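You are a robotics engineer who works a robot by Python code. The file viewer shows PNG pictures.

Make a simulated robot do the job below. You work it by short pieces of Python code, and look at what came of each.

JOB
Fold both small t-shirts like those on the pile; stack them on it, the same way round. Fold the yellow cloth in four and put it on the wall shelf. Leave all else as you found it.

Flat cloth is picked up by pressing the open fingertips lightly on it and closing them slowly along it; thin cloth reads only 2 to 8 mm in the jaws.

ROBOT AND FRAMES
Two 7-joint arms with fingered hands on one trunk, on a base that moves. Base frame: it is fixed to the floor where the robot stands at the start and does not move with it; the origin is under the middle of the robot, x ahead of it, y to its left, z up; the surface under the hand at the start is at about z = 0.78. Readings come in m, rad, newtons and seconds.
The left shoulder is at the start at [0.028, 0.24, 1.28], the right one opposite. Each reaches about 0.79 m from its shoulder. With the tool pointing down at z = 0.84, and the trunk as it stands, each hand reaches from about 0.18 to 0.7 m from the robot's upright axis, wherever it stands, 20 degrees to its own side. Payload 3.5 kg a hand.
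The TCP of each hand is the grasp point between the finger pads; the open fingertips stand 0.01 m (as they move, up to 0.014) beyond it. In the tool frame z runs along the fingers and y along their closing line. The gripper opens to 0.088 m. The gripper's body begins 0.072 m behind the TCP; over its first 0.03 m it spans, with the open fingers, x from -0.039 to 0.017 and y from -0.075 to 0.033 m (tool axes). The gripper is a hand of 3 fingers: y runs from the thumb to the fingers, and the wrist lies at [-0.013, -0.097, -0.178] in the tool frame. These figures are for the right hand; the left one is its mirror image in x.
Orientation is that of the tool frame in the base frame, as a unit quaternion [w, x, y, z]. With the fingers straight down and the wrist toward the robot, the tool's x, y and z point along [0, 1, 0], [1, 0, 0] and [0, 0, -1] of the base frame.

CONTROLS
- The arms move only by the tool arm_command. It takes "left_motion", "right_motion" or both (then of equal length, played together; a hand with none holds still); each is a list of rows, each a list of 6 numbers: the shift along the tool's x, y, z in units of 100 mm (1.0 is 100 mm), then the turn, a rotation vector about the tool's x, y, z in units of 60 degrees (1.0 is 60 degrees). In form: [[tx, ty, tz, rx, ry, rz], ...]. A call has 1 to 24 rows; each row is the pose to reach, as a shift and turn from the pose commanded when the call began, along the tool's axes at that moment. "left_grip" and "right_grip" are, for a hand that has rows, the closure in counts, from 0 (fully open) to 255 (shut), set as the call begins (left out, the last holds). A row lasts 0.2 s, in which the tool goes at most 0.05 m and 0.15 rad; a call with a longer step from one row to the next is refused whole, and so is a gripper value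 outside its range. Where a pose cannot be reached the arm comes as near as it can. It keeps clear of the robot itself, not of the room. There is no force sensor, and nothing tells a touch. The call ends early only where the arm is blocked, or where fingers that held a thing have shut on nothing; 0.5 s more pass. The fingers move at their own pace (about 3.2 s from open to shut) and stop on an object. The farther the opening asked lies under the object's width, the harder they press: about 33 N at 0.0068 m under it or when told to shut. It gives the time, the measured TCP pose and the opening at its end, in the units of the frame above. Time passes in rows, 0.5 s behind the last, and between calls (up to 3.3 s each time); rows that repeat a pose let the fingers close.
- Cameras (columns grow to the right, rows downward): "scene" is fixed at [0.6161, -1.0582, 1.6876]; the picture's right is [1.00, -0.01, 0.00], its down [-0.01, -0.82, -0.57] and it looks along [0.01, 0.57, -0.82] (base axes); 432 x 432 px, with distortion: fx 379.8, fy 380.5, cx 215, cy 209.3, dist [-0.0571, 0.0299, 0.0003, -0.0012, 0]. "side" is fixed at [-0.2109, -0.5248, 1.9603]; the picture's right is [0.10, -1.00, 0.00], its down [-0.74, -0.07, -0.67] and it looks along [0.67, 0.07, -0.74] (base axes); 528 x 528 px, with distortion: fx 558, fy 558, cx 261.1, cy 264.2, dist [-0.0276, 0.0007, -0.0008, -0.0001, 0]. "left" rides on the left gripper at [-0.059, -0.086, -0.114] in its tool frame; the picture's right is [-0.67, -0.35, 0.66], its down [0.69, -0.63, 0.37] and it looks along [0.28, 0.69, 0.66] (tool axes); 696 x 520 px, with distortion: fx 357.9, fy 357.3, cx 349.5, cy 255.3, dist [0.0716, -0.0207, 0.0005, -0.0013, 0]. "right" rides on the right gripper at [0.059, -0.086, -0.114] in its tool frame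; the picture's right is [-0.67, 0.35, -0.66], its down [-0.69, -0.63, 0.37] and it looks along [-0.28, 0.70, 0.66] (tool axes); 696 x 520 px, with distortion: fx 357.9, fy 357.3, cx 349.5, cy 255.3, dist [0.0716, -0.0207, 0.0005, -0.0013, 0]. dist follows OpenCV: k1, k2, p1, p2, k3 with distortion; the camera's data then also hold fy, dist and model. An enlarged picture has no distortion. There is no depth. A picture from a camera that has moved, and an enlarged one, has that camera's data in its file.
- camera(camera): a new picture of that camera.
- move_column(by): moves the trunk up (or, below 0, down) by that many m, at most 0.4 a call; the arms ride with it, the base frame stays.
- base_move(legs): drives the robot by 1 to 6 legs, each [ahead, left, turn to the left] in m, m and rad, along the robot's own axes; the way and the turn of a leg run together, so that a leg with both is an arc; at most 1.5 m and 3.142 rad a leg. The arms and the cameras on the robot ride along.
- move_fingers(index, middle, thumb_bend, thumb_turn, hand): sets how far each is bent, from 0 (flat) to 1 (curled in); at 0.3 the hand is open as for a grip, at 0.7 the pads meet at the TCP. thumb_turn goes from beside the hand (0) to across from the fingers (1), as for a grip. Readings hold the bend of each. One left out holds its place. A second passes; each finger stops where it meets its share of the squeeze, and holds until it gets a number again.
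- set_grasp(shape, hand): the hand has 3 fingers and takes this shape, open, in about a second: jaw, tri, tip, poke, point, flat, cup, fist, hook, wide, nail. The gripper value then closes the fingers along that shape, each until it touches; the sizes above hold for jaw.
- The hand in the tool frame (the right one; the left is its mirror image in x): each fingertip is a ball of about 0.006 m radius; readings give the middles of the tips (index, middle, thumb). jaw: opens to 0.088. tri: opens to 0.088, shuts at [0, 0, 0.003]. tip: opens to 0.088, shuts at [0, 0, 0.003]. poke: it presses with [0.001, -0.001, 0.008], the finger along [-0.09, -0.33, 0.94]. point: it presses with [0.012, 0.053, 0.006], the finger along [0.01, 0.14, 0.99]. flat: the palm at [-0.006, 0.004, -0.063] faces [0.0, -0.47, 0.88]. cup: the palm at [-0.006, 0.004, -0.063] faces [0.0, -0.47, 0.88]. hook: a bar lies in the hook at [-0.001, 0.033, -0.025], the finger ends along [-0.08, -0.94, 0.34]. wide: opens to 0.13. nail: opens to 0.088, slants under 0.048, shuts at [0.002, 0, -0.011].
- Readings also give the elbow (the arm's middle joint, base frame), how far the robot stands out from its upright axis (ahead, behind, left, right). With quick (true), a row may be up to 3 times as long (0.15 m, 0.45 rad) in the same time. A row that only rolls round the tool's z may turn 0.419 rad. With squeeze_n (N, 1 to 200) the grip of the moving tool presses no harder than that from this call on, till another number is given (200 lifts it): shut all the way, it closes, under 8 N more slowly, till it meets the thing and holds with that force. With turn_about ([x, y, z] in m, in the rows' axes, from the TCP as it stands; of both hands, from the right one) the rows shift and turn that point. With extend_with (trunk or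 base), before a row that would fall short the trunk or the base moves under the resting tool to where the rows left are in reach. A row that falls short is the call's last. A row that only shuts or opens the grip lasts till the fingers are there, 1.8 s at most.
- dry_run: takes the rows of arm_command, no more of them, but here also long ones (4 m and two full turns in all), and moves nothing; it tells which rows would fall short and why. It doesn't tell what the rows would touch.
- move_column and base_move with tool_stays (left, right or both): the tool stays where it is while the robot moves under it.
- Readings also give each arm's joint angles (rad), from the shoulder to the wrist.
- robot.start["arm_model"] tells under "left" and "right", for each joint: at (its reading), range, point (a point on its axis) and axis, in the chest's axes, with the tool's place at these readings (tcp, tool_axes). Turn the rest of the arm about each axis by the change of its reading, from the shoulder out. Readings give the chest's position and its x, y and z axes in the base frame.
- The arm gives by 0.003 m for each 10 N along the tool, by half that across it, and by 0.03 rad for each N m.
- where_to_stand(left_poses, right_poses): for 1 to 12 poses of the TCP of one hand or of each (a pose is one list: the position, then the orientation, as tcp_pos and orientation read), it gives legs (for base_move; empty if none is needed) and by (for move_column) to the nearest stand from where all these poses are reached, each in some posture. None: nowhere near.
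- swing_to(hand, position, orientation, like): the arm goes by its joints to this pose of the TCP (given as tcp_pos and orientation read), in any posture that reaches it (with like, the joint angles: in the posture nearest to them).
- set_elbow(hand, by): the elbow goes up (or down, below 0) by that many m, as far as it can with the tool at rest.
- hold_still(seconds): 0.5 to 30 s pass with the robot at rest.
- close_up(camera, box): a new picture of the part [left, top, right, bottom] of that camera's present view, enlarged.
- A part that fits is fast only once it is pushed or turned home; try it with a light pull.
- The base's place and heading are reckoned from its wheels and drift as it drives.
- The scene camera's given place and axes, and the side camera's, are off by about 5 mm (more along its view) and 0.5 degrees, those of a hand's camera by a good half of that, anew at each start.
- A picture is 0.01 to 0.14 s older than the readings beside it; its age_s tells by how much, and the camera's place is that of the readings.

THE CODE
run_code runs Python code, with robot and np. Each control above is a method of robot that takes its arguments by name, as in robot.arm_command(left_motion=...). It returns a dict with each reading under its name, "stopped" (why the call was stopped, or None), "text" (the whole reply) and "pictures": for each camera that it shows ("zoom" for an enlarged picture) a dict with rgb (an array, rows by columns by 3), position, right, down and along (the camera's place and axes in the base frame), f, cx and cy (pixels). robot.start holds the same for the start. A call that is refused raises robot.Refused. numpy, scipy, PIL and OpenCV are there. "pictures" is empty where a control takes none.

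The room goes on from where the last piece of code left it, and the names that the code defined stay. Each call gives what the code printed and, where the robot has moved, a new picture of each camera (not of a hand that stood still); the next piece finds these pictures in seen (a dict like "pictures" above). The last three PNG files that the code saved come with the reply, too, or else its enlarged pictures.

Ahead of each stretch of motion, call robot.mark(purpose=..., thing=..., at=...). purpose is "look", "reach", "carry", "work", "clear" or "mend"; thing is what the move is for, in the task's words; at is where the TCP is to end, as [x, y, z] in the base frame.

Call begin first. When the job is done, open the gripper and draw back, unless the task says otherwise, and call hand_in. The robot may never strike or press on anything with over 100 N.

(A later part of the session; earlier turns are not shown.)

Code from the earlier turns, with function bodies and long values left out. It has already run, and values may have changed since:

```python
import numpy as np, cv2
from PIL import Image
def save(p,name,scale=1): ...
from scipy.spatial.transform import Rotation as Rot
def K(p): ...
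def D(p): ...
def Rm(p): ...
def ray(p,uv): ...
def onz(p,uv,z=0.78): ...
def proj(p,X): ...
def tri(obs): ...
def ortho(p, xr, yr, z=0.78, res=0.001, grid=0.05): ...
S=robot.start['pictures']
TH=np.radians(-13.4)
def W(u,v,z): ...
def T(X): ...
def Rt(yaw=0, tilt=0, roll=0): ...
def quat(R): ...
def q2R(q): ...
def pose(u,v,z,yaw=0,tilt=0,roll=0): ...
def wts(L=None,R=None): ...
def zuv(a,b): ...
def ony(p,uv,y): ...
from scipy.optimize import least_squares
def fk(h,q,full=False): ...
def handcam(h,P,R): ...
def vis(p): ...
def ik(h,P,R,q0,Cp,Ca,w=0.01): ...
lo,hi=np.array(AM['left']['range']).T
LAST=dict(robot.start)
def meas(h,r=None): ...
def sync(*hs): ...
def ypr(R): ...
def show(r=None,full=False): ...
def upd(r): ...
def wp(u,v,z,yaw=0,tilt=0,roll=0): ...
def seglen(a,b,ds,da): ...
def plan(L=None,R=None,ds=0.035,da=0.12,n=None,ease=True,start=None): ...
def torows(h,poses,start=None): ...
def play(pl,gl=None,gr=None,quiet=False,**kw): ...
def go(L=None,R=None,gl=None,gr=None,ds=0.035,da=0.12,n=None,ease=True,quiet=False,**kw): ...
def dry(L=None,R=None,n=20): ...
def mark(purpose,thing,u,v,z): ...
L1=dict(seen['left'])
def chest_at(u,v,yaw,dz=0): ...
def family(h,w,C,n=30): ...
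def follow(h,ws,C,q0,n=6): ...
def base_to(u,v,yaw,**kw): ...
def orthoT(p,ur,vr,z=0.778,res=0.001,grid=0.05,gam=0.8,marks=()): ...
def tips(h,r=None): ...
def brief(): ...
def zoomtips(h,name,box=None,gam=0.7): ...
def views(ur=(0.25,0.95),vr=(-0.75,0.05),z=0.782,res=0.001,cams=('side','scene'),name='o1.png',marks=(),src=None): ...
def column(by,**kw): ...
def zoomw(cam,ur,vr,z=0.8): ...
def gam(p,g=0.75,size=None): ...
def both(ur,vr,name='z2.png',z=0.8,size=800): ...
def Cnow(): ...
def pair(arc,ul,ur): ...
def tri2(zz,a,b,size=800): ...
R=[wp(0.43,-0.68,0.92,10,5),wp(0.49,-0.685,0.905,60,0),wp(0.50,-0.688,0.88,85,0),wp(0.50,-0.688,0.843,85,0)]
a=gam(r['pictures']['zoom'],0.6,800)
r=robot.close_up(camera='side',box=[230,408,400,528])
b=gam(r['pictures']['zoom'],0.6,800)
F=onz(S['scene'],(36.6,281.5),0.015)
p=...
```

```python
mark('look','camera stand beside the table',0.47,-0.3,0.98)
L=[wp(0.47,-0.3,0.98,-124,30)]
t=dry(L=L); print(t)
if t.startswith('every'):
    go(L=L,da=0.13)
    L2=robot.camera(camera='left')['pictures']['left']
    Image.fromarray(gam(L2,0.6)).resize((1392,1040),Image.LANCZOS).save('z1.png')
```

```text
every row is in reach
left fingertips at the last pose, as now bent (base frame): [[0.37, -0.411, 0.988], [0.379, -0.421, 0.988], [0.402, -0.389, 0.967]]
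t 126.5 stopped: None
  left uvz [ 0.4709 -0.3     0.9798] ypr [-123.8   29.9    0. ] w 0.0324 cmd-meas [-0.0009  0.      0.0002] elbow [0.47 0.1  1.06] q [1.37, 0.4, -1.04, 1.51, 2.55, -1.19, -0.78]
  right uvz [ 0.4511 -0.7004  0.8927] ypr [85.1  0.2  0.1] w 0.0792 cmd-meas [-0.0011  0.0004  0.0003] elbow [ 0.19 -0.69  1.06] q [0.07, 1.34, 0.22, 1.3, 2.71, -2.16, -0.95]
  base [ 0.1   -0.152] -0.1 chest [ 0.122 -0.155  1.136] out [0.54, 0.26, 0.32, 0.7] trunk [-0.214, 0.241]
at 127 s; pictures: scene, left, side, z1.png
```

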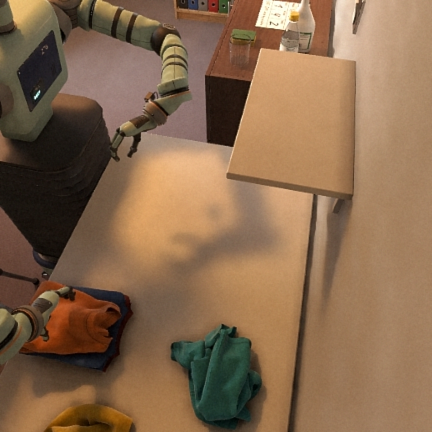

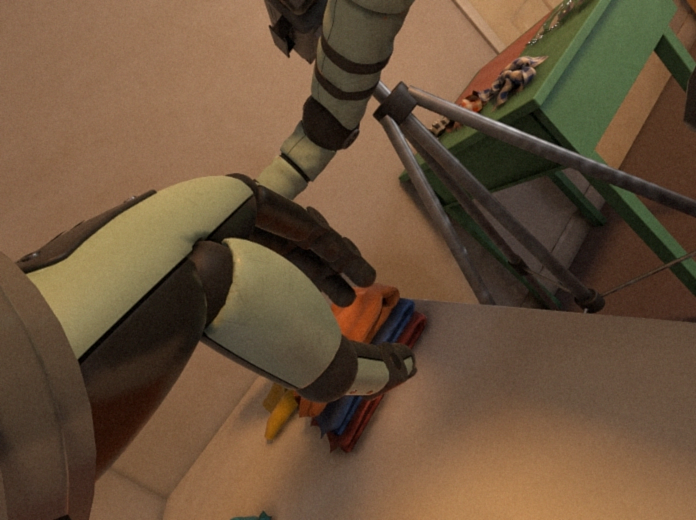

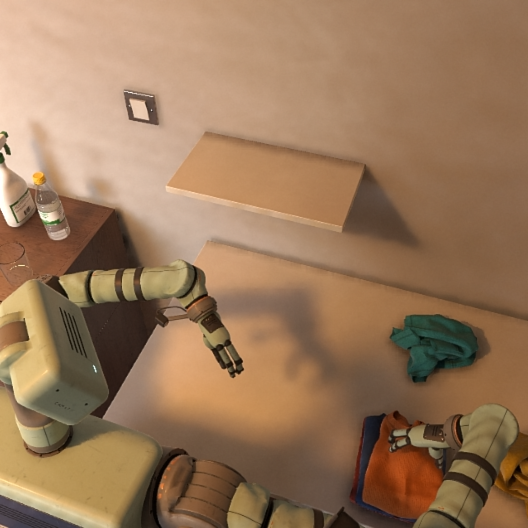

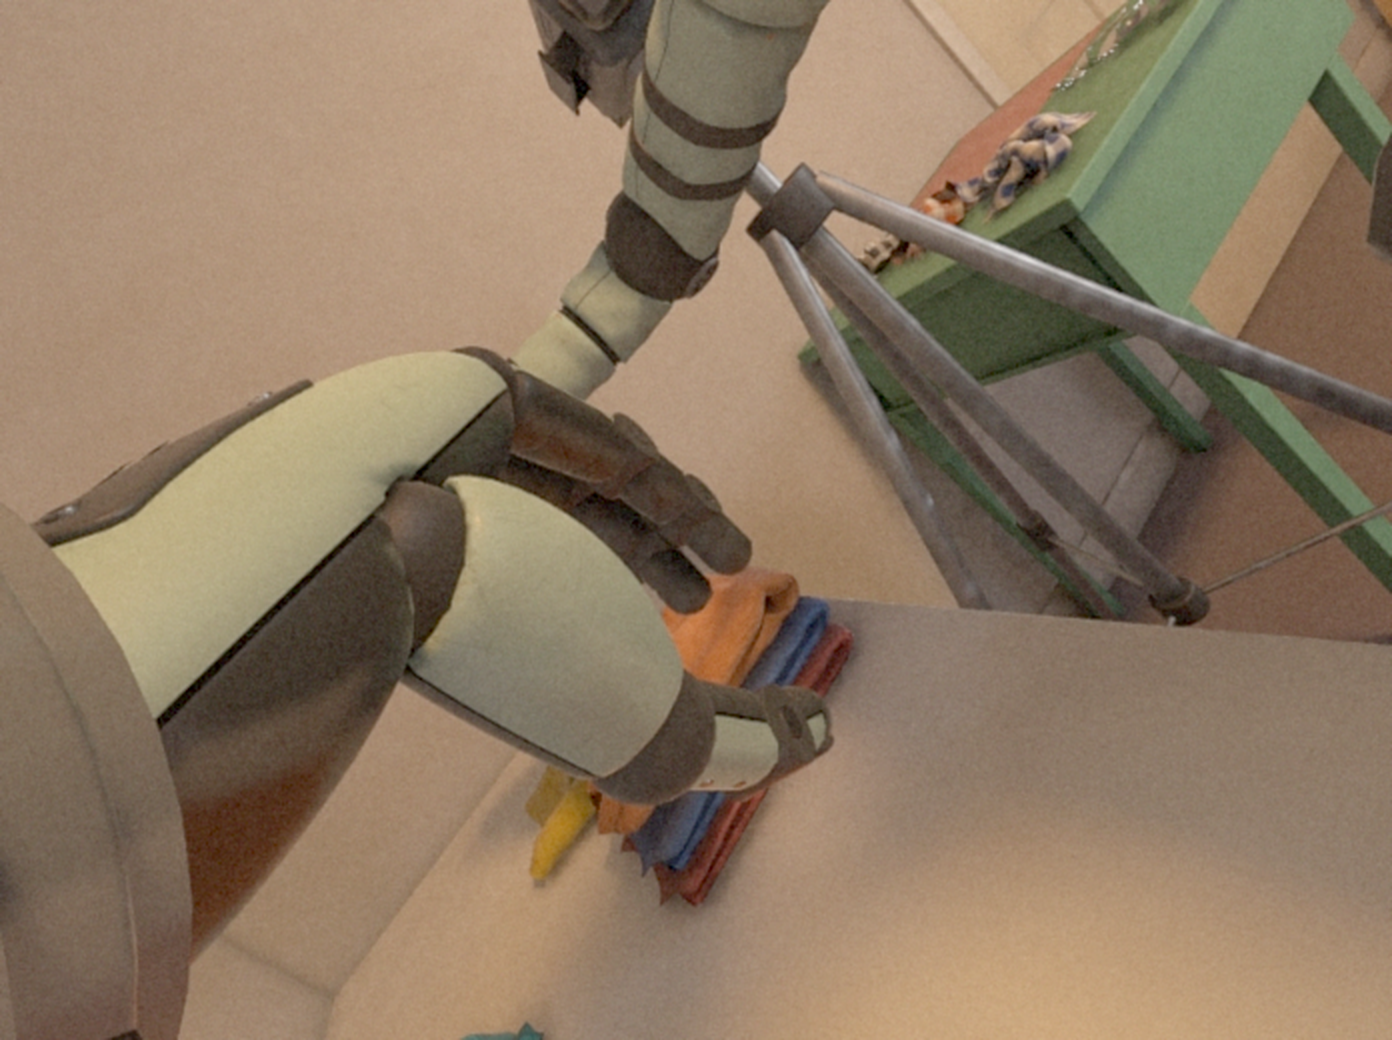

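```python
P68=handcam('left',*wp(0.4568,-0.3652,0.8519,-90.1,-11.8,0)); P73=handcam('left',*wp(0.4522,-0.4601,0.8701,-90.1,9.7,0.2))
R23=handcam('right',*wp(0.3189,-0.3864,0.8513,-5.2,0.1,0.1)); R14=handcam('right',*wp(0.4012,-0.3836,0.8169,-5.2,-0.1,0.3))
f2a=onz(P68,(516,32),0.012); f2b=onz(P73,(660,143),0.012); f1=onz(S['right'],(55,515),0.012)
print('foot2',f2a.round(3),f2b.round(3),'foot1',f1.round(3),onz(R23,(91,461),0.012).round(3),onz(R14,(62,511),0.012).round(3))
r=robot.close_up(camera='left',box=[240,0,696,340]); Image.fromarray(gam(r['pictures']['zoom'],0.55)).resize((1392,1040),Image.LANCZOS).save('z1.png'); ZT=r['pictures']['zoom']
r=robot.close_up(camera='left',box=[240,0,440,150]); Image.fromarray(gam(r['pictures']['zoom'],0.55)).save('z2.png'); ZT2=r['pictures']['zoom']
r=robot.close_up(camera='scene',box=[0,260,90,350]); Image.fromarray(gam(r['pictures']['zoom'],0.55,864)).save('z3.png'); ZT3=r['pictures']['zoom']
```

```text
foot2 [-0.32  -1.057  0.012] [-0.326 -1.057  0.012] foot1 [ 0.194 -0.523  0.012] [ 0.189 -0.529  0.012] [ 0.192 -0.529  0.012]
at 127 s; pictures: z1.png, z2.png, z3.png
```

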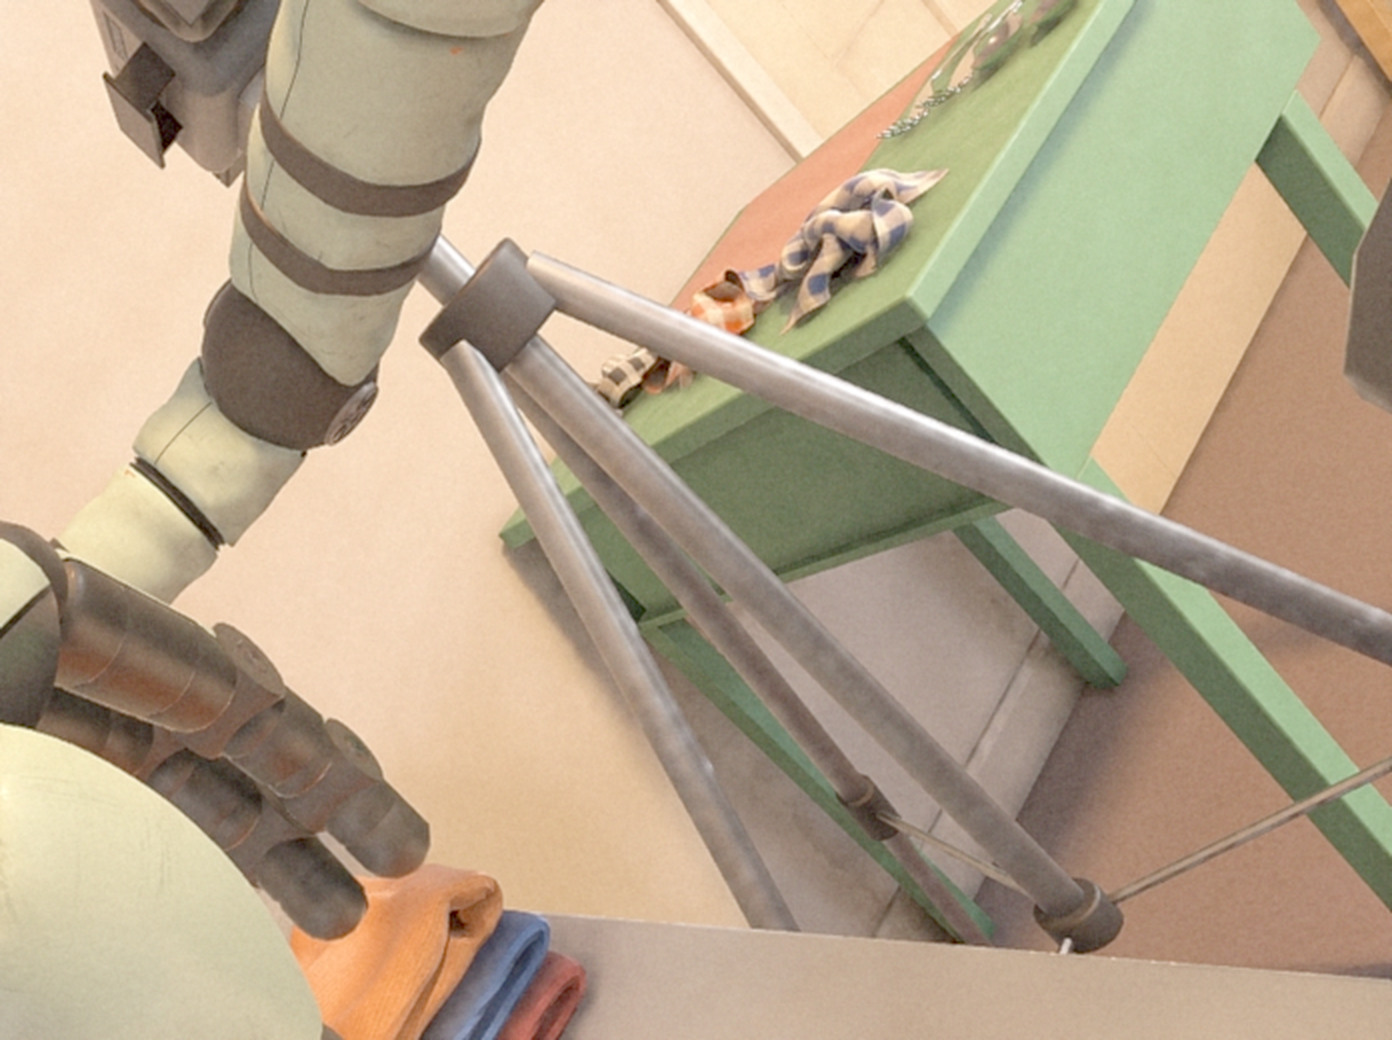

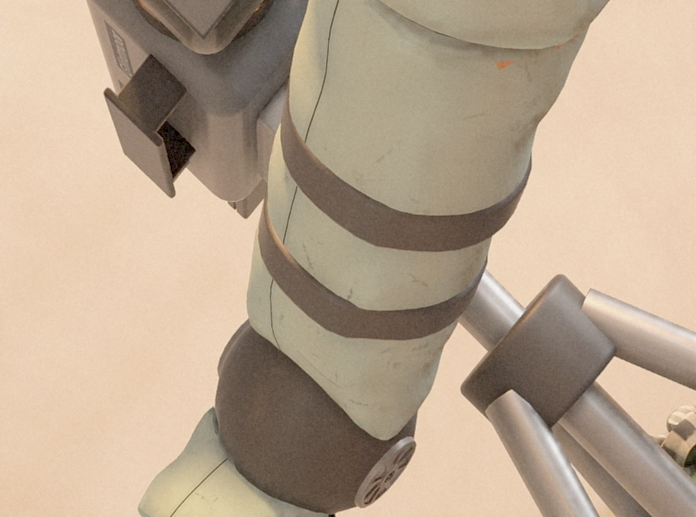

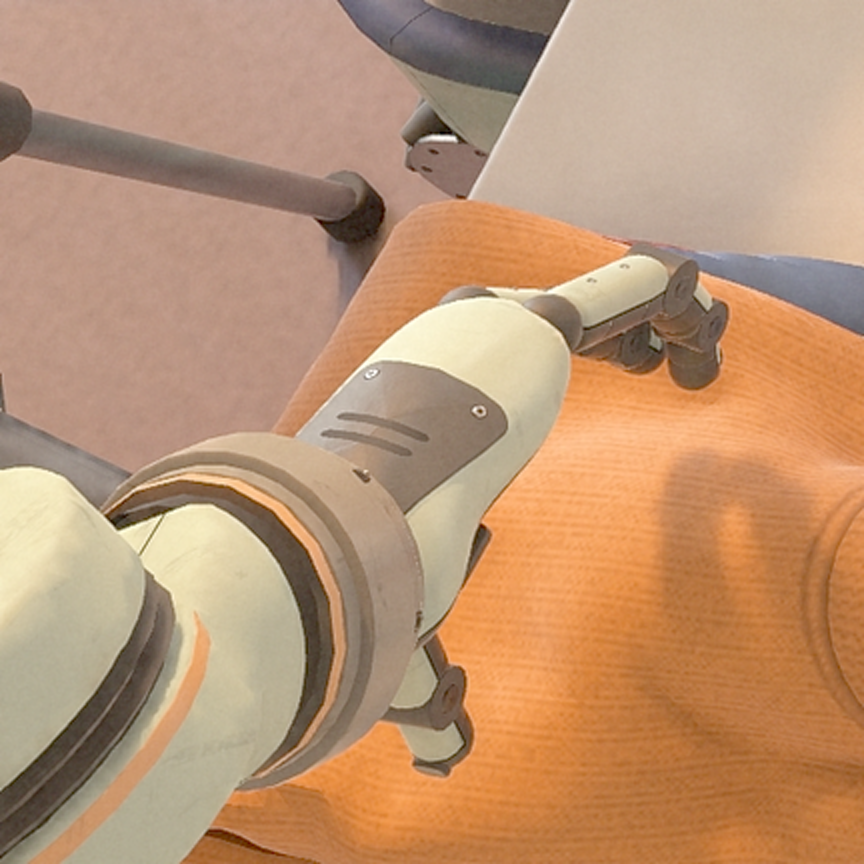

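```python
def zt(a,b): return ((a+.5)/2-.5,(b+.5)/2-.5)
def raydist(p,uv,X):
    o,d=ray(p,uv); return np.cross(X-o,d)/np.linalg.norm(X-o)
def linedist(p,uv,A,B):
    o,d=ray(p,uv); n=np.cross(A-o,B-o); return np.array([d@n/np.linalg.norm(n)])
def tripod(g,x):
    Rf,H,hh,fc=g; Rr=Rot.from_rotvec([x[3],x[4],0]).as_matrix()@Rot.from_euler('z',x[2]).as_matrix(); c=np.array([x[0],x[1],x[5]])
    feet=[c+Rr@np.array([Rf*np.cos(a),Rf*np.sin(a),0.012]) for a in np.radians([0,-120,120])]
    tops=[c+Rr@np.array([0.03*np.cos(a),0.03*np.sin(a),H]) for a in np.radians([0,-120,120])]
    return feet,tops,[f+(t-f)*fc for f,t in zip(feet,tops)],c+Rr@[0,0,H],c+Rr@[0,0,hh]
def res(v,free):
    g=v[:4]; x0=np.r_[v[4:7],0,0,0]; x1=np.r_[v[7:10],v[10:13] if free else [0,0,0]]
    f,t,c,top,hub=tripod(g,x0); r=[raydist(S['right'],(55,515),f[0]),raydist(P73,(660,143),f[1]),raydist(P68,(516,32),f[1]),raydist(L1,(509,56),hub),raydist(L1,(481,142),c[0]),raydist(P68,(611,80),c[0]),
       linedist(L1,(436,0),f[0],t[0]),linedist(L1,(487,0),top,hub),linedist(L1,(680,17),f[2],t[2]),linedist(S['scene'],(0,289.5),f[0],t[0])]
    f,t,c,top,hub=tripod(g,x1); r+=[raydist(S['scene'],(36.6,281.5),f[2]),linedist(S['scene'],(2,272.7),f[2],t[2]),raydist(ZT,zt(488,305),top),raydist(ZT,zt(1078,917),hub),raydist(ZT,zt(868,808),c[1]),
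       linedist(ZT,zt(1385,636),f[2],t[2]),linedist(ZT,zt(768,920),f[0],t[0]),linedist(ZT,zt(975,935),f[1],t[1]),linedist(S['scene'],(5,309),f[0],t[0])]
    return np.concatenate(r)
for free in (False,True):
    o=least_squares(res,[0.427,0.95,0.46,0.47,-0.218,-0.643,0.28,-0.02,-0.665,0,0,0,0],args=(free,),loss='soft_l1',f_scale=0.01)
    v=o.x; print(free,v.round(3),'rms',np.sqrt(np.mean(o.fun**2)).round(4))
    for nm,x in (('old',np.r_[v[4:7],0,0,0]),('new',np.r_[v[7:10],v[10:13] if free else [0,0,0]])):
        f,t,c,top,hub=tripod(v[:4],x); print('  ',nm,'feet',[T(a).round(3).tolist() for a in f],'top',T(top).round(3),'hdg',np.degrees(x[2]).round(1))
    print(o.fun.round(3))
```

```text
False [ 0.418  1.001  0.444  0.452 -0.216 -0.648  0.28  -0.081 -0.687 -0.129  0.     0.     0.   ] rms 0.0038
   old feet [[0.305, -0.475, 0.012], [-0.064, -1.099, 0.012], [-0.42, -0.468, 0.012]] top [-0.059 -0.68   1.001] hdg 16.0
   new feet [[0.496, -0.643, 0.012], [-0.09, -1.069, 0.012], [-0.166, -0.349, 0.012]] top [ 0.08  -0.687  1.001] hdg -7.4
[ 0.008 -0.007  0.001 -0.001  0.006 -0.003 -0.002  0.002 -0.    -0.002 -0.002  0.004  0.003 -0.001 -0.    -0.001  0.002 -0.     0.004 -0.002 -0.014 -0.004 -0.005 -0.005  0.    -0.004 -0.     0.001
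 -0.005 -0.001 -0.     0.001  0.    -0.002  0.002  0.003 -0.003  0.     0.   ]
True [ 0.419  1.     0.444  0.452 -0.216 -0.648  0.28  -0.076 -0.69  -0.133 -0.005 -0.009  0.001] rms 0.0036
   old feet [[0.305, -0.475, 0.012], [-0.064, -1.099, 0.012], [-0.42, -0.468, 0.012]] top [-0.06  -0.681  1.   ] hdg 16.0
   new feet [[0.503, -0.647, 0.017], [-0.086, -1.071, 0.012], [-0.159, -0.349, 0.009]] top [ 0.076 -0.686  1.001] hdg -7.6
[ 0.008 -0.006  0.001 -0.001  0.005 -0.003 -0.001  0.002 -0.    -0.002 -0.002  0.004  0.003 -0.001 -0.    -0.001  0.003 -0.     0.003 -0.002 -0.014 -0.004 -0.004 -0.002  0.001 -0.003 -0.     0.
  0.001  0.     0.    -0.001  0.001 -0.002  0.001  0.004 -0.002  0.003  0.001]
at 127 s; pictures: none, as the robot has not moved
```

```python
TG=v[:4].copy(); TOLD=np.r_[v[4:7],0,0,0]; TNEW=np.array([-0.079,-0.688,-0.13,0,0,0])
mark('mend','camera stand beside the table',0.57,-0.58,0.93)
R=[wp(0.52,-0.66,0.905,80,0),wp(0.59,-0.58,0.92,60,0)]
follow('right',R,Cnow(),LAST['right_joint angles'])
t=dry(R=R); print(t)
if t.startswith('every'):
    go(R=R,ds=0.02)
    r=robot.close_up(camera='left',box=[220,0,520,225]); Image.fromarray(gam(r['pictures']['zoom'],0.55)).resize((1392,1040),Image.LANCZOS).save('z1.png'); ZT2=r['pictures']['zoom']
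    zz=both((0.33,0.62),(-0.83,-0.55),z=0.84)
    r=robot.close_up(camera='side',box=[290,448,420,528]); Image.fromarray(gam(r['pictures']['zoom'],0.6)).save('z3.png'); ZS=r['pictures']['zoom']
```

```text
right [ 0.52 -0.66  0.9 ] [80. -0.  0.] q [ 0.36  1.28  0.05  1.27  2.59 -2.09 -0.79] err 0.000 elbow [ 0.24 -0.67  1.05] margin 0.27
   right [ 0.59 -0.58  0.92] [60. -0.  0.] q [ 0.49  1.19 -0.02  1.47  2.25 -1.75 -0.41] err 0.000 elbow [ 0.27 -0.66  1.04] margin 0.62
every row is in reach
right fingertips at the last pose, as now bent (base frame): [[0.468, -0.664, 0.917], [0.479, -0.673, 0.917], [0.408, -0.735, 0.918]]
t 129.2 stopped: None
  left uvz [ 0.4708 -0.3001  0.98  ] ypr [-123.8   29.8    0. ] w 0.0324 cmd-meas [-0.0008  0.0001  0.    ] elbow [0.47 0.1  1.06] q [1.37, 0.4, -1.04, 1.51, 2.54, -1.19, -0.77]
  right uvz [ 0.5904 -0.5804  0.9196] ypr [60.1  0.1  0. ] w 0.0792 cmd-meas [-0.0004  0.0004  0.0004] elbow [ 0.27 -0.66  1.05] q [0.49, 1.23, -0.06, 1.48, 2.27, -1.7, -0.44]
  base [ 0.1   -0.152] -0.1 chest [ 0.122 -0.154  1.136] out [0.54, 0.26, 0.32, 0.59] trunk [-0.214, 0.241]
at 129 s; pictures: scene, right, side, z1.png, z2.png, z3.png
```

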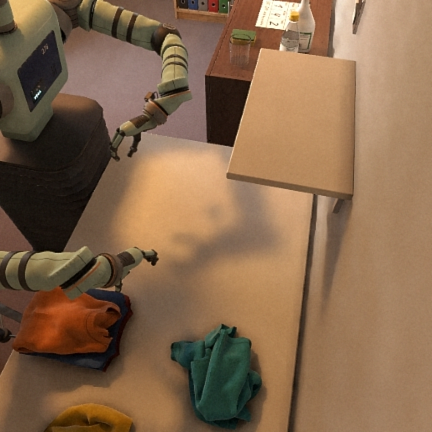

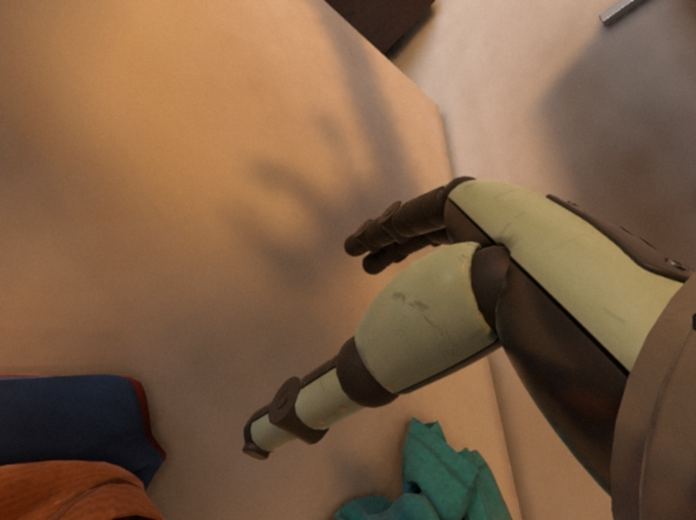

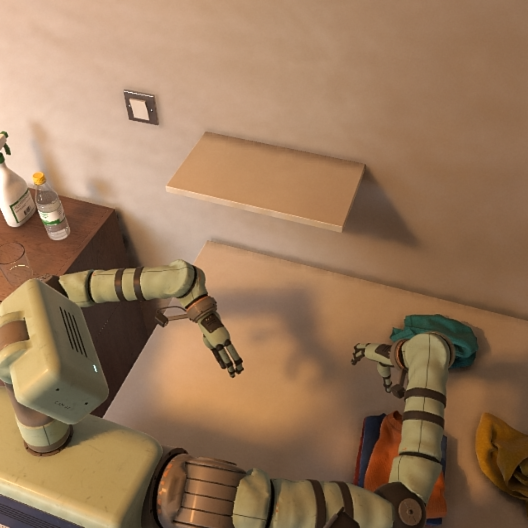

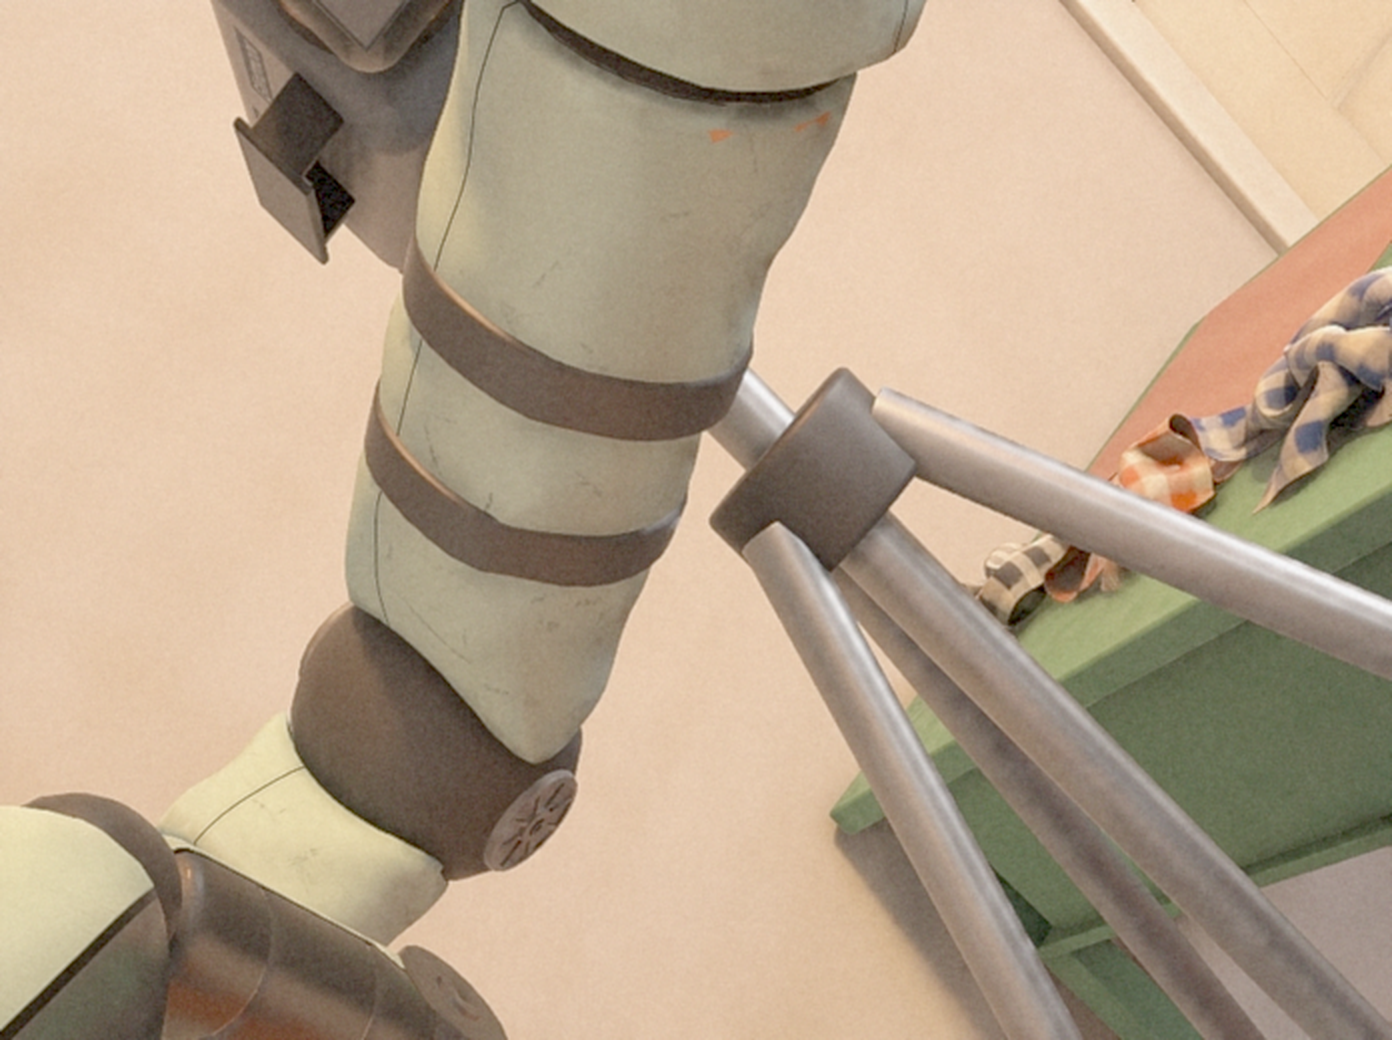

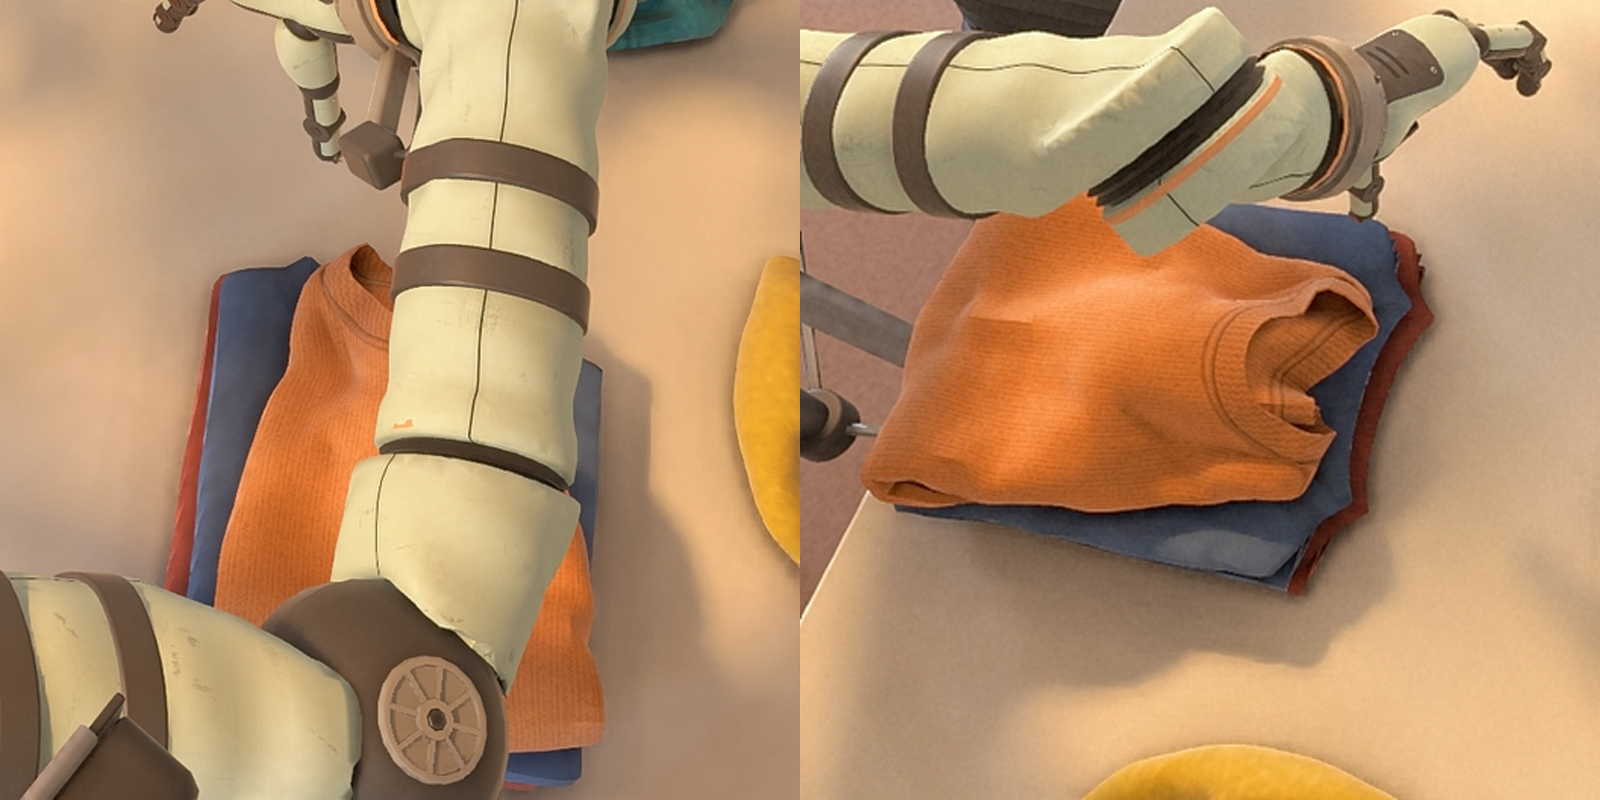

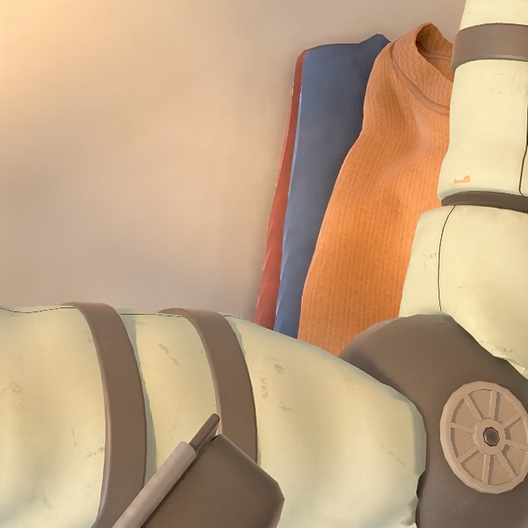

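```python
for z in (1.0,1.05,1.1,1.15,1.2,1.25,1.3,1.35): print(z,proj(L2,[[TNEW[0],TNEW[1],z]]).round(0),end=' ')
X,e=tri([(ZT2,((236+.5)/2-.5,(121+.5)/2-.5)),(ZS,(215,414))]); print('\nhood',T(X).round(3),e)
X,e=tri([(ZT2,((324+.5)/2-.5,(262+.5)/2-.5)),(ZS,(215,414))]); print('hood2',T(X).round(3),e)
def segd(a,b,c,d,n=12):
    s_=np.linspace(0,1,n)[:,None]; P=a+(b-a)*s_; e=d-c; t=np.clip((P-c)@e/max(e@e,1e-9),0,1)[:,None]; return np.linalg.norm(P-(c+t*e),axis=1).min()
def armcaps(h,q,C):
    P,Rr,pp=fk(h,q,True); pp=pp@C[1].T+C[0]; P=C[1]@P+C[0]; Rr=C[1]@Rr; sg=1 if h=='right' else -1
    return {'upper':(pp[1],pp[3],0.06),'fore':(pp[3],pp[5],0.06),'palm':(pp[5],P+Rr@[0,0,-0.09],0.045),'cam':(P+Rr@[0.059*sg,-0.086,-0.114],P+Rr@[0.03*sg,-0.08,-0.14],0.025),'fing':(P+Rr@[0,0,-0.07],P,0.04)}
def tripcaps(x):
    f,t,c,top,hub=tripod(TG,x); return [(f[i],t[i],0.015) for i in range(3)]+[(hub,top+[0,0,0.2],0.015),(top-[0,0,0.01],top+[0,0,0.01],0.042),(top+[0,0,0.28],top+[0,0,0.36],0.13)]
def clear(h,q,C,x,skip=()):
    best=(9,'')
    for k,(a,b,r) in armcaps(h,q,C).items():
        if k in skip: continue
        for i,(c,d,r2) in enumerate(tripcaps(x)):
            dd=segd(a,b,c,d)-r-r2
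            if dd<best[0]: best=(round(dd,3),k+str(i))
    return best
def Rh(phi,flip=False,pitch=0):
    a=TH+np.radians(phi); z=np.array([np.cos(a),np.sin(a),0]); y=np.array([np.sin(a),-np.cos(a),0])*(-1 if flip else 1)
    return np.array([np.cross(y,z),y,z]).T
C=Cnow(); qn=np.array(LAST['right_joint angles'])
for flip in (False,True):
  for phi in (-130,-150,-170,-190):
    w0=(np.array([TNEW[0],TNEW[1],1.07]),Rh(phi,flip)); w1=(np.array([TOLD[0],TOLD[1],1.08]),Rh(phi+18,flip))
    out=[]
    for x in family('right',w0,C,10):
        q=x[:7]; q1,e1,pp=ik('right',*w1,q,*C,w=0.02)
        if e1<1e-3 and x[-1]>0.1: out.append((flip,phi,q.round(2).tolist(),x[7:10].round(2).tolist(),round(x[-1],2),clear('right',q,C,TNEW,('fing',)),round(min((q1-lo).min(),(hi-q1).min()),2),T(pp[3]).round(2).tolist()))
    for o in out: print(o)
```

```text
1.0 [[393. 107.]] 1.05 [[372.  85.]] 1.1 [[350.  62.]] 1.15 [[326.  38.]] 1.2 [[302.  12.]] 1.25 [[276. -15.]] 1.3 [[249. -44.]] 1.35 [[220. -74.]] 
hood [ 0.207 -0.581  1.18 ] [0.005110187200512271, 0.005110187200512213]
hood2 [ 0.22  -0.582  1.141] [0.003928359718301983, 0.0039283597183020266]
(False, -150, [1.66, 0.57, 2.21, 2.17, -0.33, 1.03, 0.09], [0.47, -0.48, 1.14], np.float64(0.35), (np.float64(0.021), 'palm4'), np.float64(0.02), [0.41, -0.57, 1.06])
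(False, -150, [1.66, 0.57, 2.21, 2.17, -0.33, 1.03, 0.09], [0.47, -0.48, 1.14], np.float64(0.35), (np.float64(0.021), 'palm4'), np.float64(0.02), [0.41, -0.57, 1.06])
(False, -170, [0.79, 0.41, 1.7, 1.93, 0.07, 2.0, -1.23], [0.35, -0.51, 0.92], np.float64(0.59), (np.float64(0.021), 'palm4'), np.float64(0.24), [0.21, -0.5, 0.85])
(False, -170, [1.04, 0.47, 1.87, 1.92, 0.01, 1.76, -0.89], [0.4, -0.51, 0.98], np.float64(0.59), (np.float64(0.021), 'palm4'), np.float64(0.24), [0.32, -0.52, 0.9])
(False, -170, [1.28, 0.57, 2.03, 1.92, -0.13, 1.6, -0.56], [0.44, -0.52, 1.04], np.float64(0.54), (np.float64(0.021), 'palm4'), np.float64(0.26), [0.4, -0.57, 1.04])
(False, -170, [1.55, 0.73, 2.18, 1.91, -0.39, 1.52, -0.2], [0.45, -0.53, 1.13], np.float64(0.39), (np.float64(0.021), 'palm4'), np.float64(0.27), [0.41, -0.58, 1.1])
(False, -170, [-0.58, 2.46, -0.86, 1.9, -1.45, 2.13, 0.42], [0.28, -0.61, 1.31], np.float64(0.1), (np.float64(0.012), 'fore5'), np.float64(0.09), [0.26, -0.61, 1.32])
(False, -190, [1.26, 0.82, 2.12, 1.66, -0.46, 2.07, -0.68], [0.41, -0.58, 1.07], np.float64(0.44), (np.float64(0.021), 'palm4'), np.float64(0.37), [0.37, -0.6, 1.04])
(False, -190, [1.38, 0.89, 2.18, 1.66, -2.32, -2.03, -2.31], [0.41, -0.59, 1.1], np.float64(0.38), (np.float64(0.021), 'palm4'), np.float64(0.19), [0.38, -0.61, 1.08])
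(False, -190, [1.8, 1.18, 2.33, 1.64, -0.9, 2.06, -0.08], [0.37, -0.61, 1.21], np.float64(0.24), (np.float64(0.021), 'palm4'), np.float64(0.38), [0.34, -0.63, 1.23])
(False, -190, [-0.22, 2.25, -1.14, 1.67, -1.75, 2.69, 0.11], [0.21, -0.65, 1.29], np.float64(0.17), (np.float64(-0.054), 'fore5'), np.float64(0.22), [0.19, -0.63, 1.32])
(False, -190, [-0.22, 2.24, -1.14, 1.67, -1.76, 2.7, 0.11], [0.21, -0.65, 1.29], np.float64(0.17), (np.float64(-0.055), 'fore5'), np.float64(0.22), [0.19, -0.63, 1.32])
at 129 s; pictures: none, as the robot has not moved
```

```python
for uv in [(121,476),(129,486),(125.5,471)]: print('bench leg',T(onz(S['right'],uv,0)).round(3))
for uv in [(149,405),(160,413),(158,393)]: print('bench leg R23',T(onz(R23,uv,0)).round(3))
for z in (0.3,0.35,0.4,0.45): print(z,'bench corner',T(onz(R23,(201,390),z)).round(3),T(onz(S['side'],(307,514),z)).round(3),'edge',T(onz(R23,(370,517),z)).round(3))
for nm,x in (('old',TOLD),('new',TNEW)):
    f,t,c,top,hub=tripod(TG,x); print(nm,[T(a).round(3).tolist() for a in f],T(top).round(3))
f,t,c,top,hub=tripod(TG,TNEW)
for ang in (16,18,20,22):
    Rz=Rot.from_euler('z',ang,degrees=True).as_matrix(); cc=f[1]+Rz@(top-f[1]); print(ang,T(cc).round(3),np.linalg.norm(cc[:2]-TOLD[:2]).round(3),T(f[1]+Rz@(f[0]-f[1])).round(3))
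```

```text
bench leg [ 0.423 -0.501  0.   ]
bench leg [ 0.422 -0.531  0.   ]
bench leg [ 0.435 -0.5    0.   ]
bench leg R23 [ 0.433 -0.503  0.   ]
bench leg R23 [ 0.429 -0.534  0.   ]
bench leg R23 [ 0.461 -0.504  0.   ]
0.3 bench corner [ 0.426 -0.505  0.3  ] [ 0.47  -0.508  0.3  ] edge [ 0.386 -0.945  0.3  ]
0.35 bench corner [ 0.412 -0.491  0.35 ] [ 0.453 -0.509  0.35 ] edge [ 0.375 -0.898  0.35 ]
0.4 bench corner [ 0.398 -0.477  0.4  ] [ 0.436 -0.511  0.4  ] edge [ 0.364 -0.851  0.4  ]
0.45 bench corner [ 0.384 -0.463  0.45 ] [ 0.42  -0.512  0.45 ] edge [ 0.353 -0.804  0.45 ]
old [[0.305, -0.475, 0.012], [-0.064, -1.099, 0.012], [-0.42, -0.468, 0.012]] [-0.06  -0.681  1.   ]
new [[0.499, -0.644, 0.012], [-0.088, -1.07, 0.012], [-0.163, -0.348, 0.012]] [ 0.083 -0.688  1.   ]
16 [-0.029 -0.655  1.   ] 0.039 [ 0.359 -0.499  0.012]
18 [-0.044 -0.654  1.   ] 0.031 [ 0.339 -0.483  0.012]
20 [-0.059 -0.652  1.   ] 0.028 [ 0.318 -0.469  0.012]
22 [-0.073 -0.651  1.   ] 0.032 [ 0.297 -0.455  0.012]
at 129 s; pictures: none, as the robot has not moved
```

```python
mark('mend','camera stand beside the table',0.083,-0.688,1.06)
r=upd(robot.set_elbow(hand='right',by=-0.12)); sync(); show()
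L=[wp(0.55,0.03,0.96,-50,15)]; R=[(W(0.58,-0.32,1.0),Rh(27))]
follow('right',[plan(R=R,n=6)['right'][i] for i in range(6)],Cnow(),LAST['right_joint angles'])
follow('left',[plan(L=L,n=3)['left'][i] for i in range(3)],Cnow(),LAST['left_joint angles'])
print(dry(L,R))
```

```text
t 130.4 stopped: None
  left uvz [ 0.471  -0.2997  0.9798] ypr [-123.8   29.9    0. ] w 0.0324 cmd-meas [0. 0. 0.] elbow [0.47 0.1  1.06] q [1.37, 0.4, -1.04, 1.51, 2.54, -1.19, -0.78]
  right uvz [ 0.5904 -0.5804  0.9189] ypr [60.2  0.4  0.2] w 0.0792 cmd-meas [0. 0. 0.] elbow [ 0.33 -0.57  0.94] q [0.65, 0.66, 0.54, 1.48, 2.23, -2.71, 0.1]
  base [ 0.1   -0.152] -0.1 chest [ 0.123 -0.154  1.136] out [0.54, 0.26, 0.32, 0.58] trunk [-0.214, 0.241]
   right [ 0.59 -0.55  0.93] [48. 11.  7.] q [ 0.61  0.55  0.65  1.57  2.18 -2.58  0.23] err 0.000 elbow [ 0.33 -0.54  0.92] margin 0.28
   right [ 0.59 -0.5   0.94] [25. 24. 24.] q [ 0.57  0.29  0.82  1.81  2.   -2.35  0.42] err 0.000 elbow [ 0.31 -0.48  0.88] margin 0.51
   right [ 0.59 -0.45  0.96] [-4. 28. 47.] q [ 0.57 -0.07  0.96  2.09  1.71 -2.12  0.53] err 0.000 elbow [ 0.3  -0.38  0.86] margin 0.33
   right [ 0.58 -0.39  0.98] [-32.  22.  69.] q [ 0.39 -0.4   0.78  2.32  1.29 -1.56  0.54] err 0.000 elbow [ 0.24 -0.28  0.86] margin 0.00
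   right [ 0.58 -0.34  0.99] [-54.   8.  85.] q [-0.02 -0.4   0.08  2.4   0.42 -0.77  1.05] err 0.000 elbow [ 0.14 -0.28  0.85] margin 0.00
   right [ 0.58 -0.32  1.  ] [-63.  -0.  90.] q [-0.08 -0.4  -0.17  2.38 -0.23 -0.65  1.65] err 0.000 elbow [ 0.13 -0.27  0.86] margin 0.00
   left [ 0.5  -0.19  0.97] [-98.  25.  -2.] q [ 1.27  0.85 -1.07  1.94  2.22 -0.83 -0.47] err 0.000 elbow [0.44 0.24 1.08] margin 0.58
   left [ 0.52 -0.08  0.97] [-74.  20.  -2.] q [ 1.2   1.26 -1.09  2.18  1.86 -0.61 -0.08] err 0.000 elbow [0.37 0.32 1.12] margin 0.33
   left [0.55 0.03 0.96] [-50.  15.  -0.] q [ 1.08  1.56 -1.04  2.28  1.46 -0.56  0.41] err 0.000 elbow [0.29 0.37 1.16] margin 0.23
every row is in reach
left fingertips at the last pose, as now bent (base frame): [[0.547, -0.12, 0.962], [0.56, -0.115, 0.962], [0.533, -0.08, 0.952]]
right fingertips at the last pose, as now bent (base frame): [[0.505, -0.489, 1.004], [0.505, -0.49, 0.99], [0.482, -0.399, 0.999]]
at 130 s; pictures: scene, side
```

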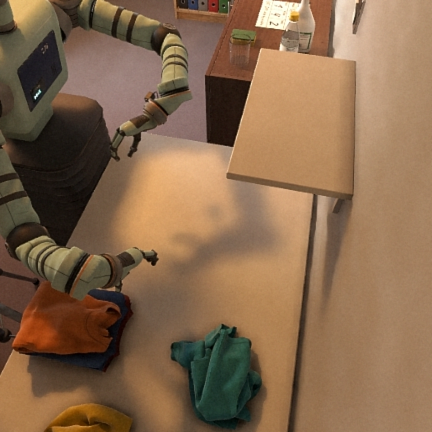

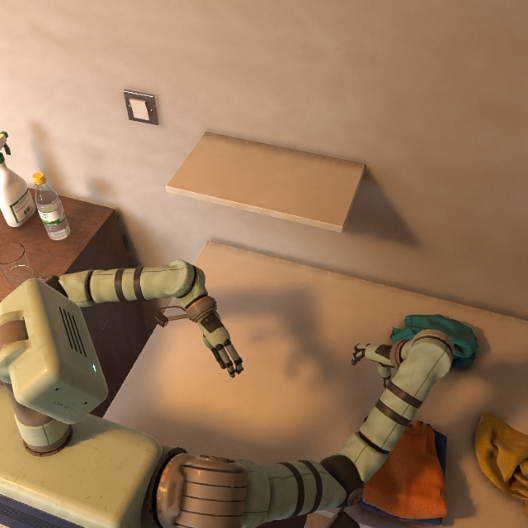

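```python
r=base_to(0.0,0.03,0)
L=[wp(0.46,0.13,0.96,-70,15)]; R=[(W(0.49,-0.22,1.0),Rh(27))]
follow('right',[plan(R=R,n=6)['right'][i] for i in range(6)],Cnow(),LAST['right_joint angles'])
print(dry(L,R))
```

```text
t 132.5 stopped: None
  left uvz [ 0.3687 -0.1185  0.9806] ypr [-124.1   29.9    0.1] w 0.0324 cmd-meas [0. 0. 0.] elbow [0.37 0.28 1.06] q [1.37, 0.4, -1.04, 1.51, 2.54, -1.19, -0.78]
  right uvz [ 0.4869 -0.3998  0.9206] ypr [60.   0.  -0.1] w 0.0792 cmd-meas [0. 0. 0.] elbow [ 0.23 -0.39  0.95] q [0.65, 0.66, 0.53, 1.49, 2.23, -2.71, 0.11]
  base [0.003 0.027] -0.1 chest [0.021 0.029 1.136] out [0.53, 0.25, 0.32, 0.57] trunk [-0.214, 0.241]
   right [ 0.49 -0.38  0.93] [48. 10.  7.] q [ 0.62  0.57  0.66  1.54  2.18 -2.59  0.21] err 0.000 elbow [ 0.22 -0.37  0.93] margin 0.27
   right [ 0.49 -0.34  0.95] [25. 23. 24.] q [ 0.59  0.35  0.84  1.72  2.03 -2.37  0.38] err 0.000 elbow [ 0.22 -0.32  0.89] margin 0.50
   right [ 0.49 -0.31  0.96] [-4. 28. 47.] q [ 0.59  0.05  1.    1.97  1.79 -2.14  0.52] err 0.000 elbow [ 0.21 -0.23  0.87] margin 0.45
   right [ 0.49 -0.27  0.98] [-32.  22.  69.] q [ 0.64 -0.33  1.13  2.21  1.46 -1.85  0.57] err 0.000 elbow [ 0.2  -0.12  0.87] margin 0.08
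   right [ 0.49 -0.24  0.99] [-54.   8.  85.] q [ 0.19 -0.4   0.5   2.36  0.84 -1.    0.88] err 0.000 elbow [ 0.09 -0.1   0.85] margin 0.00
   right [ 0.49 -0.22  1.  ] [-63.  -0.  90.] q [ 0.08 -0.4   0.24  2.39  0.35 -0.79  1.29] err 0.000 elbow [ 0.06 -0.1   0.85] margin 0.00
every row is in reach
left fingertips at the last pose, as now bent (base frame): [[0.475, -0.003, 0.962], [0.489, -0.002, 0.962], [0.475, 0.04, 0.952]]
right fingertips at the last pose, as now bent (base frame): [[0.439, -0.372, 1.005], [0.44, -0.373, 0.991], [0.416, -0.282, 1.0]]
at 132 s; pictures: scene, right, left, side
```

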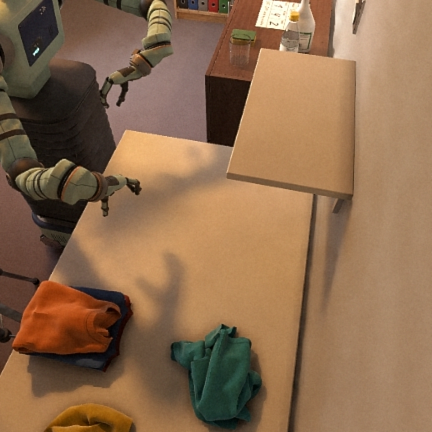

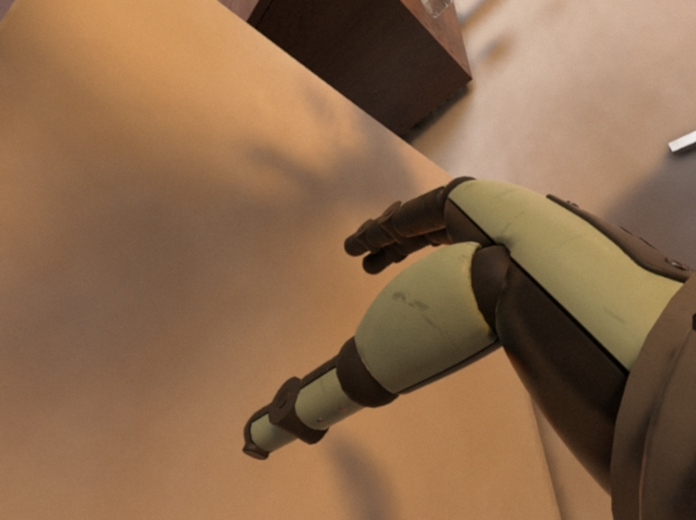

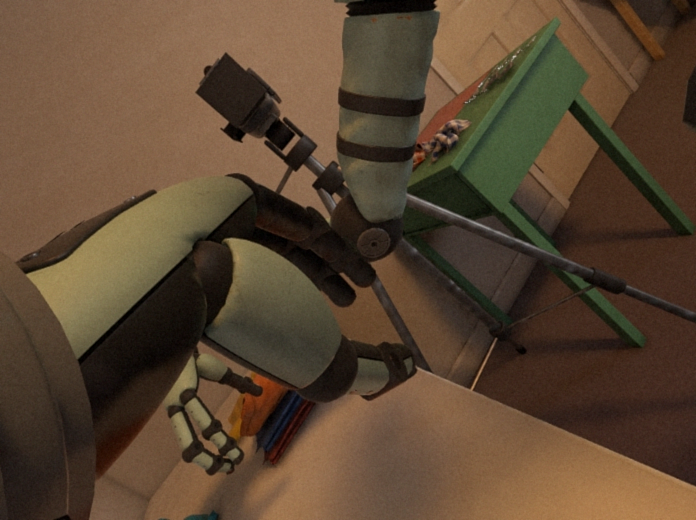

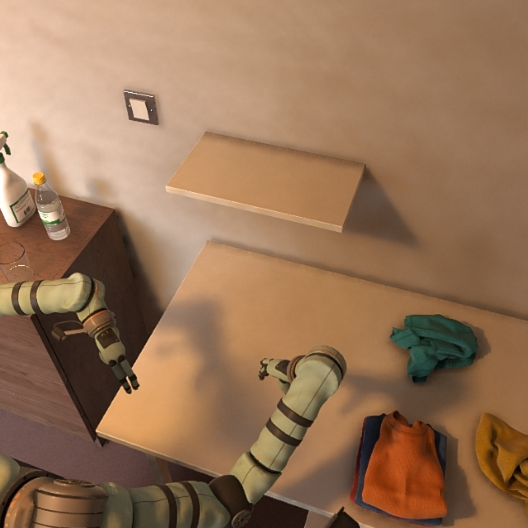

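```python
L3=robot.camera(camera='left')['pictures']['left']
r=robot.close_up(camera='left',box=[170,40,390,220]); Image.fromarray(gam(r['pictures']['zoom'],0.5)).resize((1392,1040),Image.LANCZOS).save('z1.png'); ZT4=r['pictures']['zoom']
for z in (1.0,1.05,1.1,1.15,1.2,1.25,1.3,1.35): print(z,(2*proj(ZT4,[[TNEW[0],TNEW[1],z]])).round(0),end=' ')
zz=both((0.33,0.62),(-0.83,-0.55),z=0.84); _=views(ur=(0.28,0.68),vr=(-0.88,-0.5),z=0.835,res=0.0005)
```

```text
1.0 [[959. 803.]] 1.05 [[853. 708.]] 1.1 [[743. 610.]] 1.15 [[630. 509.]] 1.2 [[513. 405.]] 1.25 [[393. 297.]] 1.3 [[269. 186.]] 1.35 [[140.  70.]]
at 132 s; pictures: z1.png, z2.png, o1.png
```

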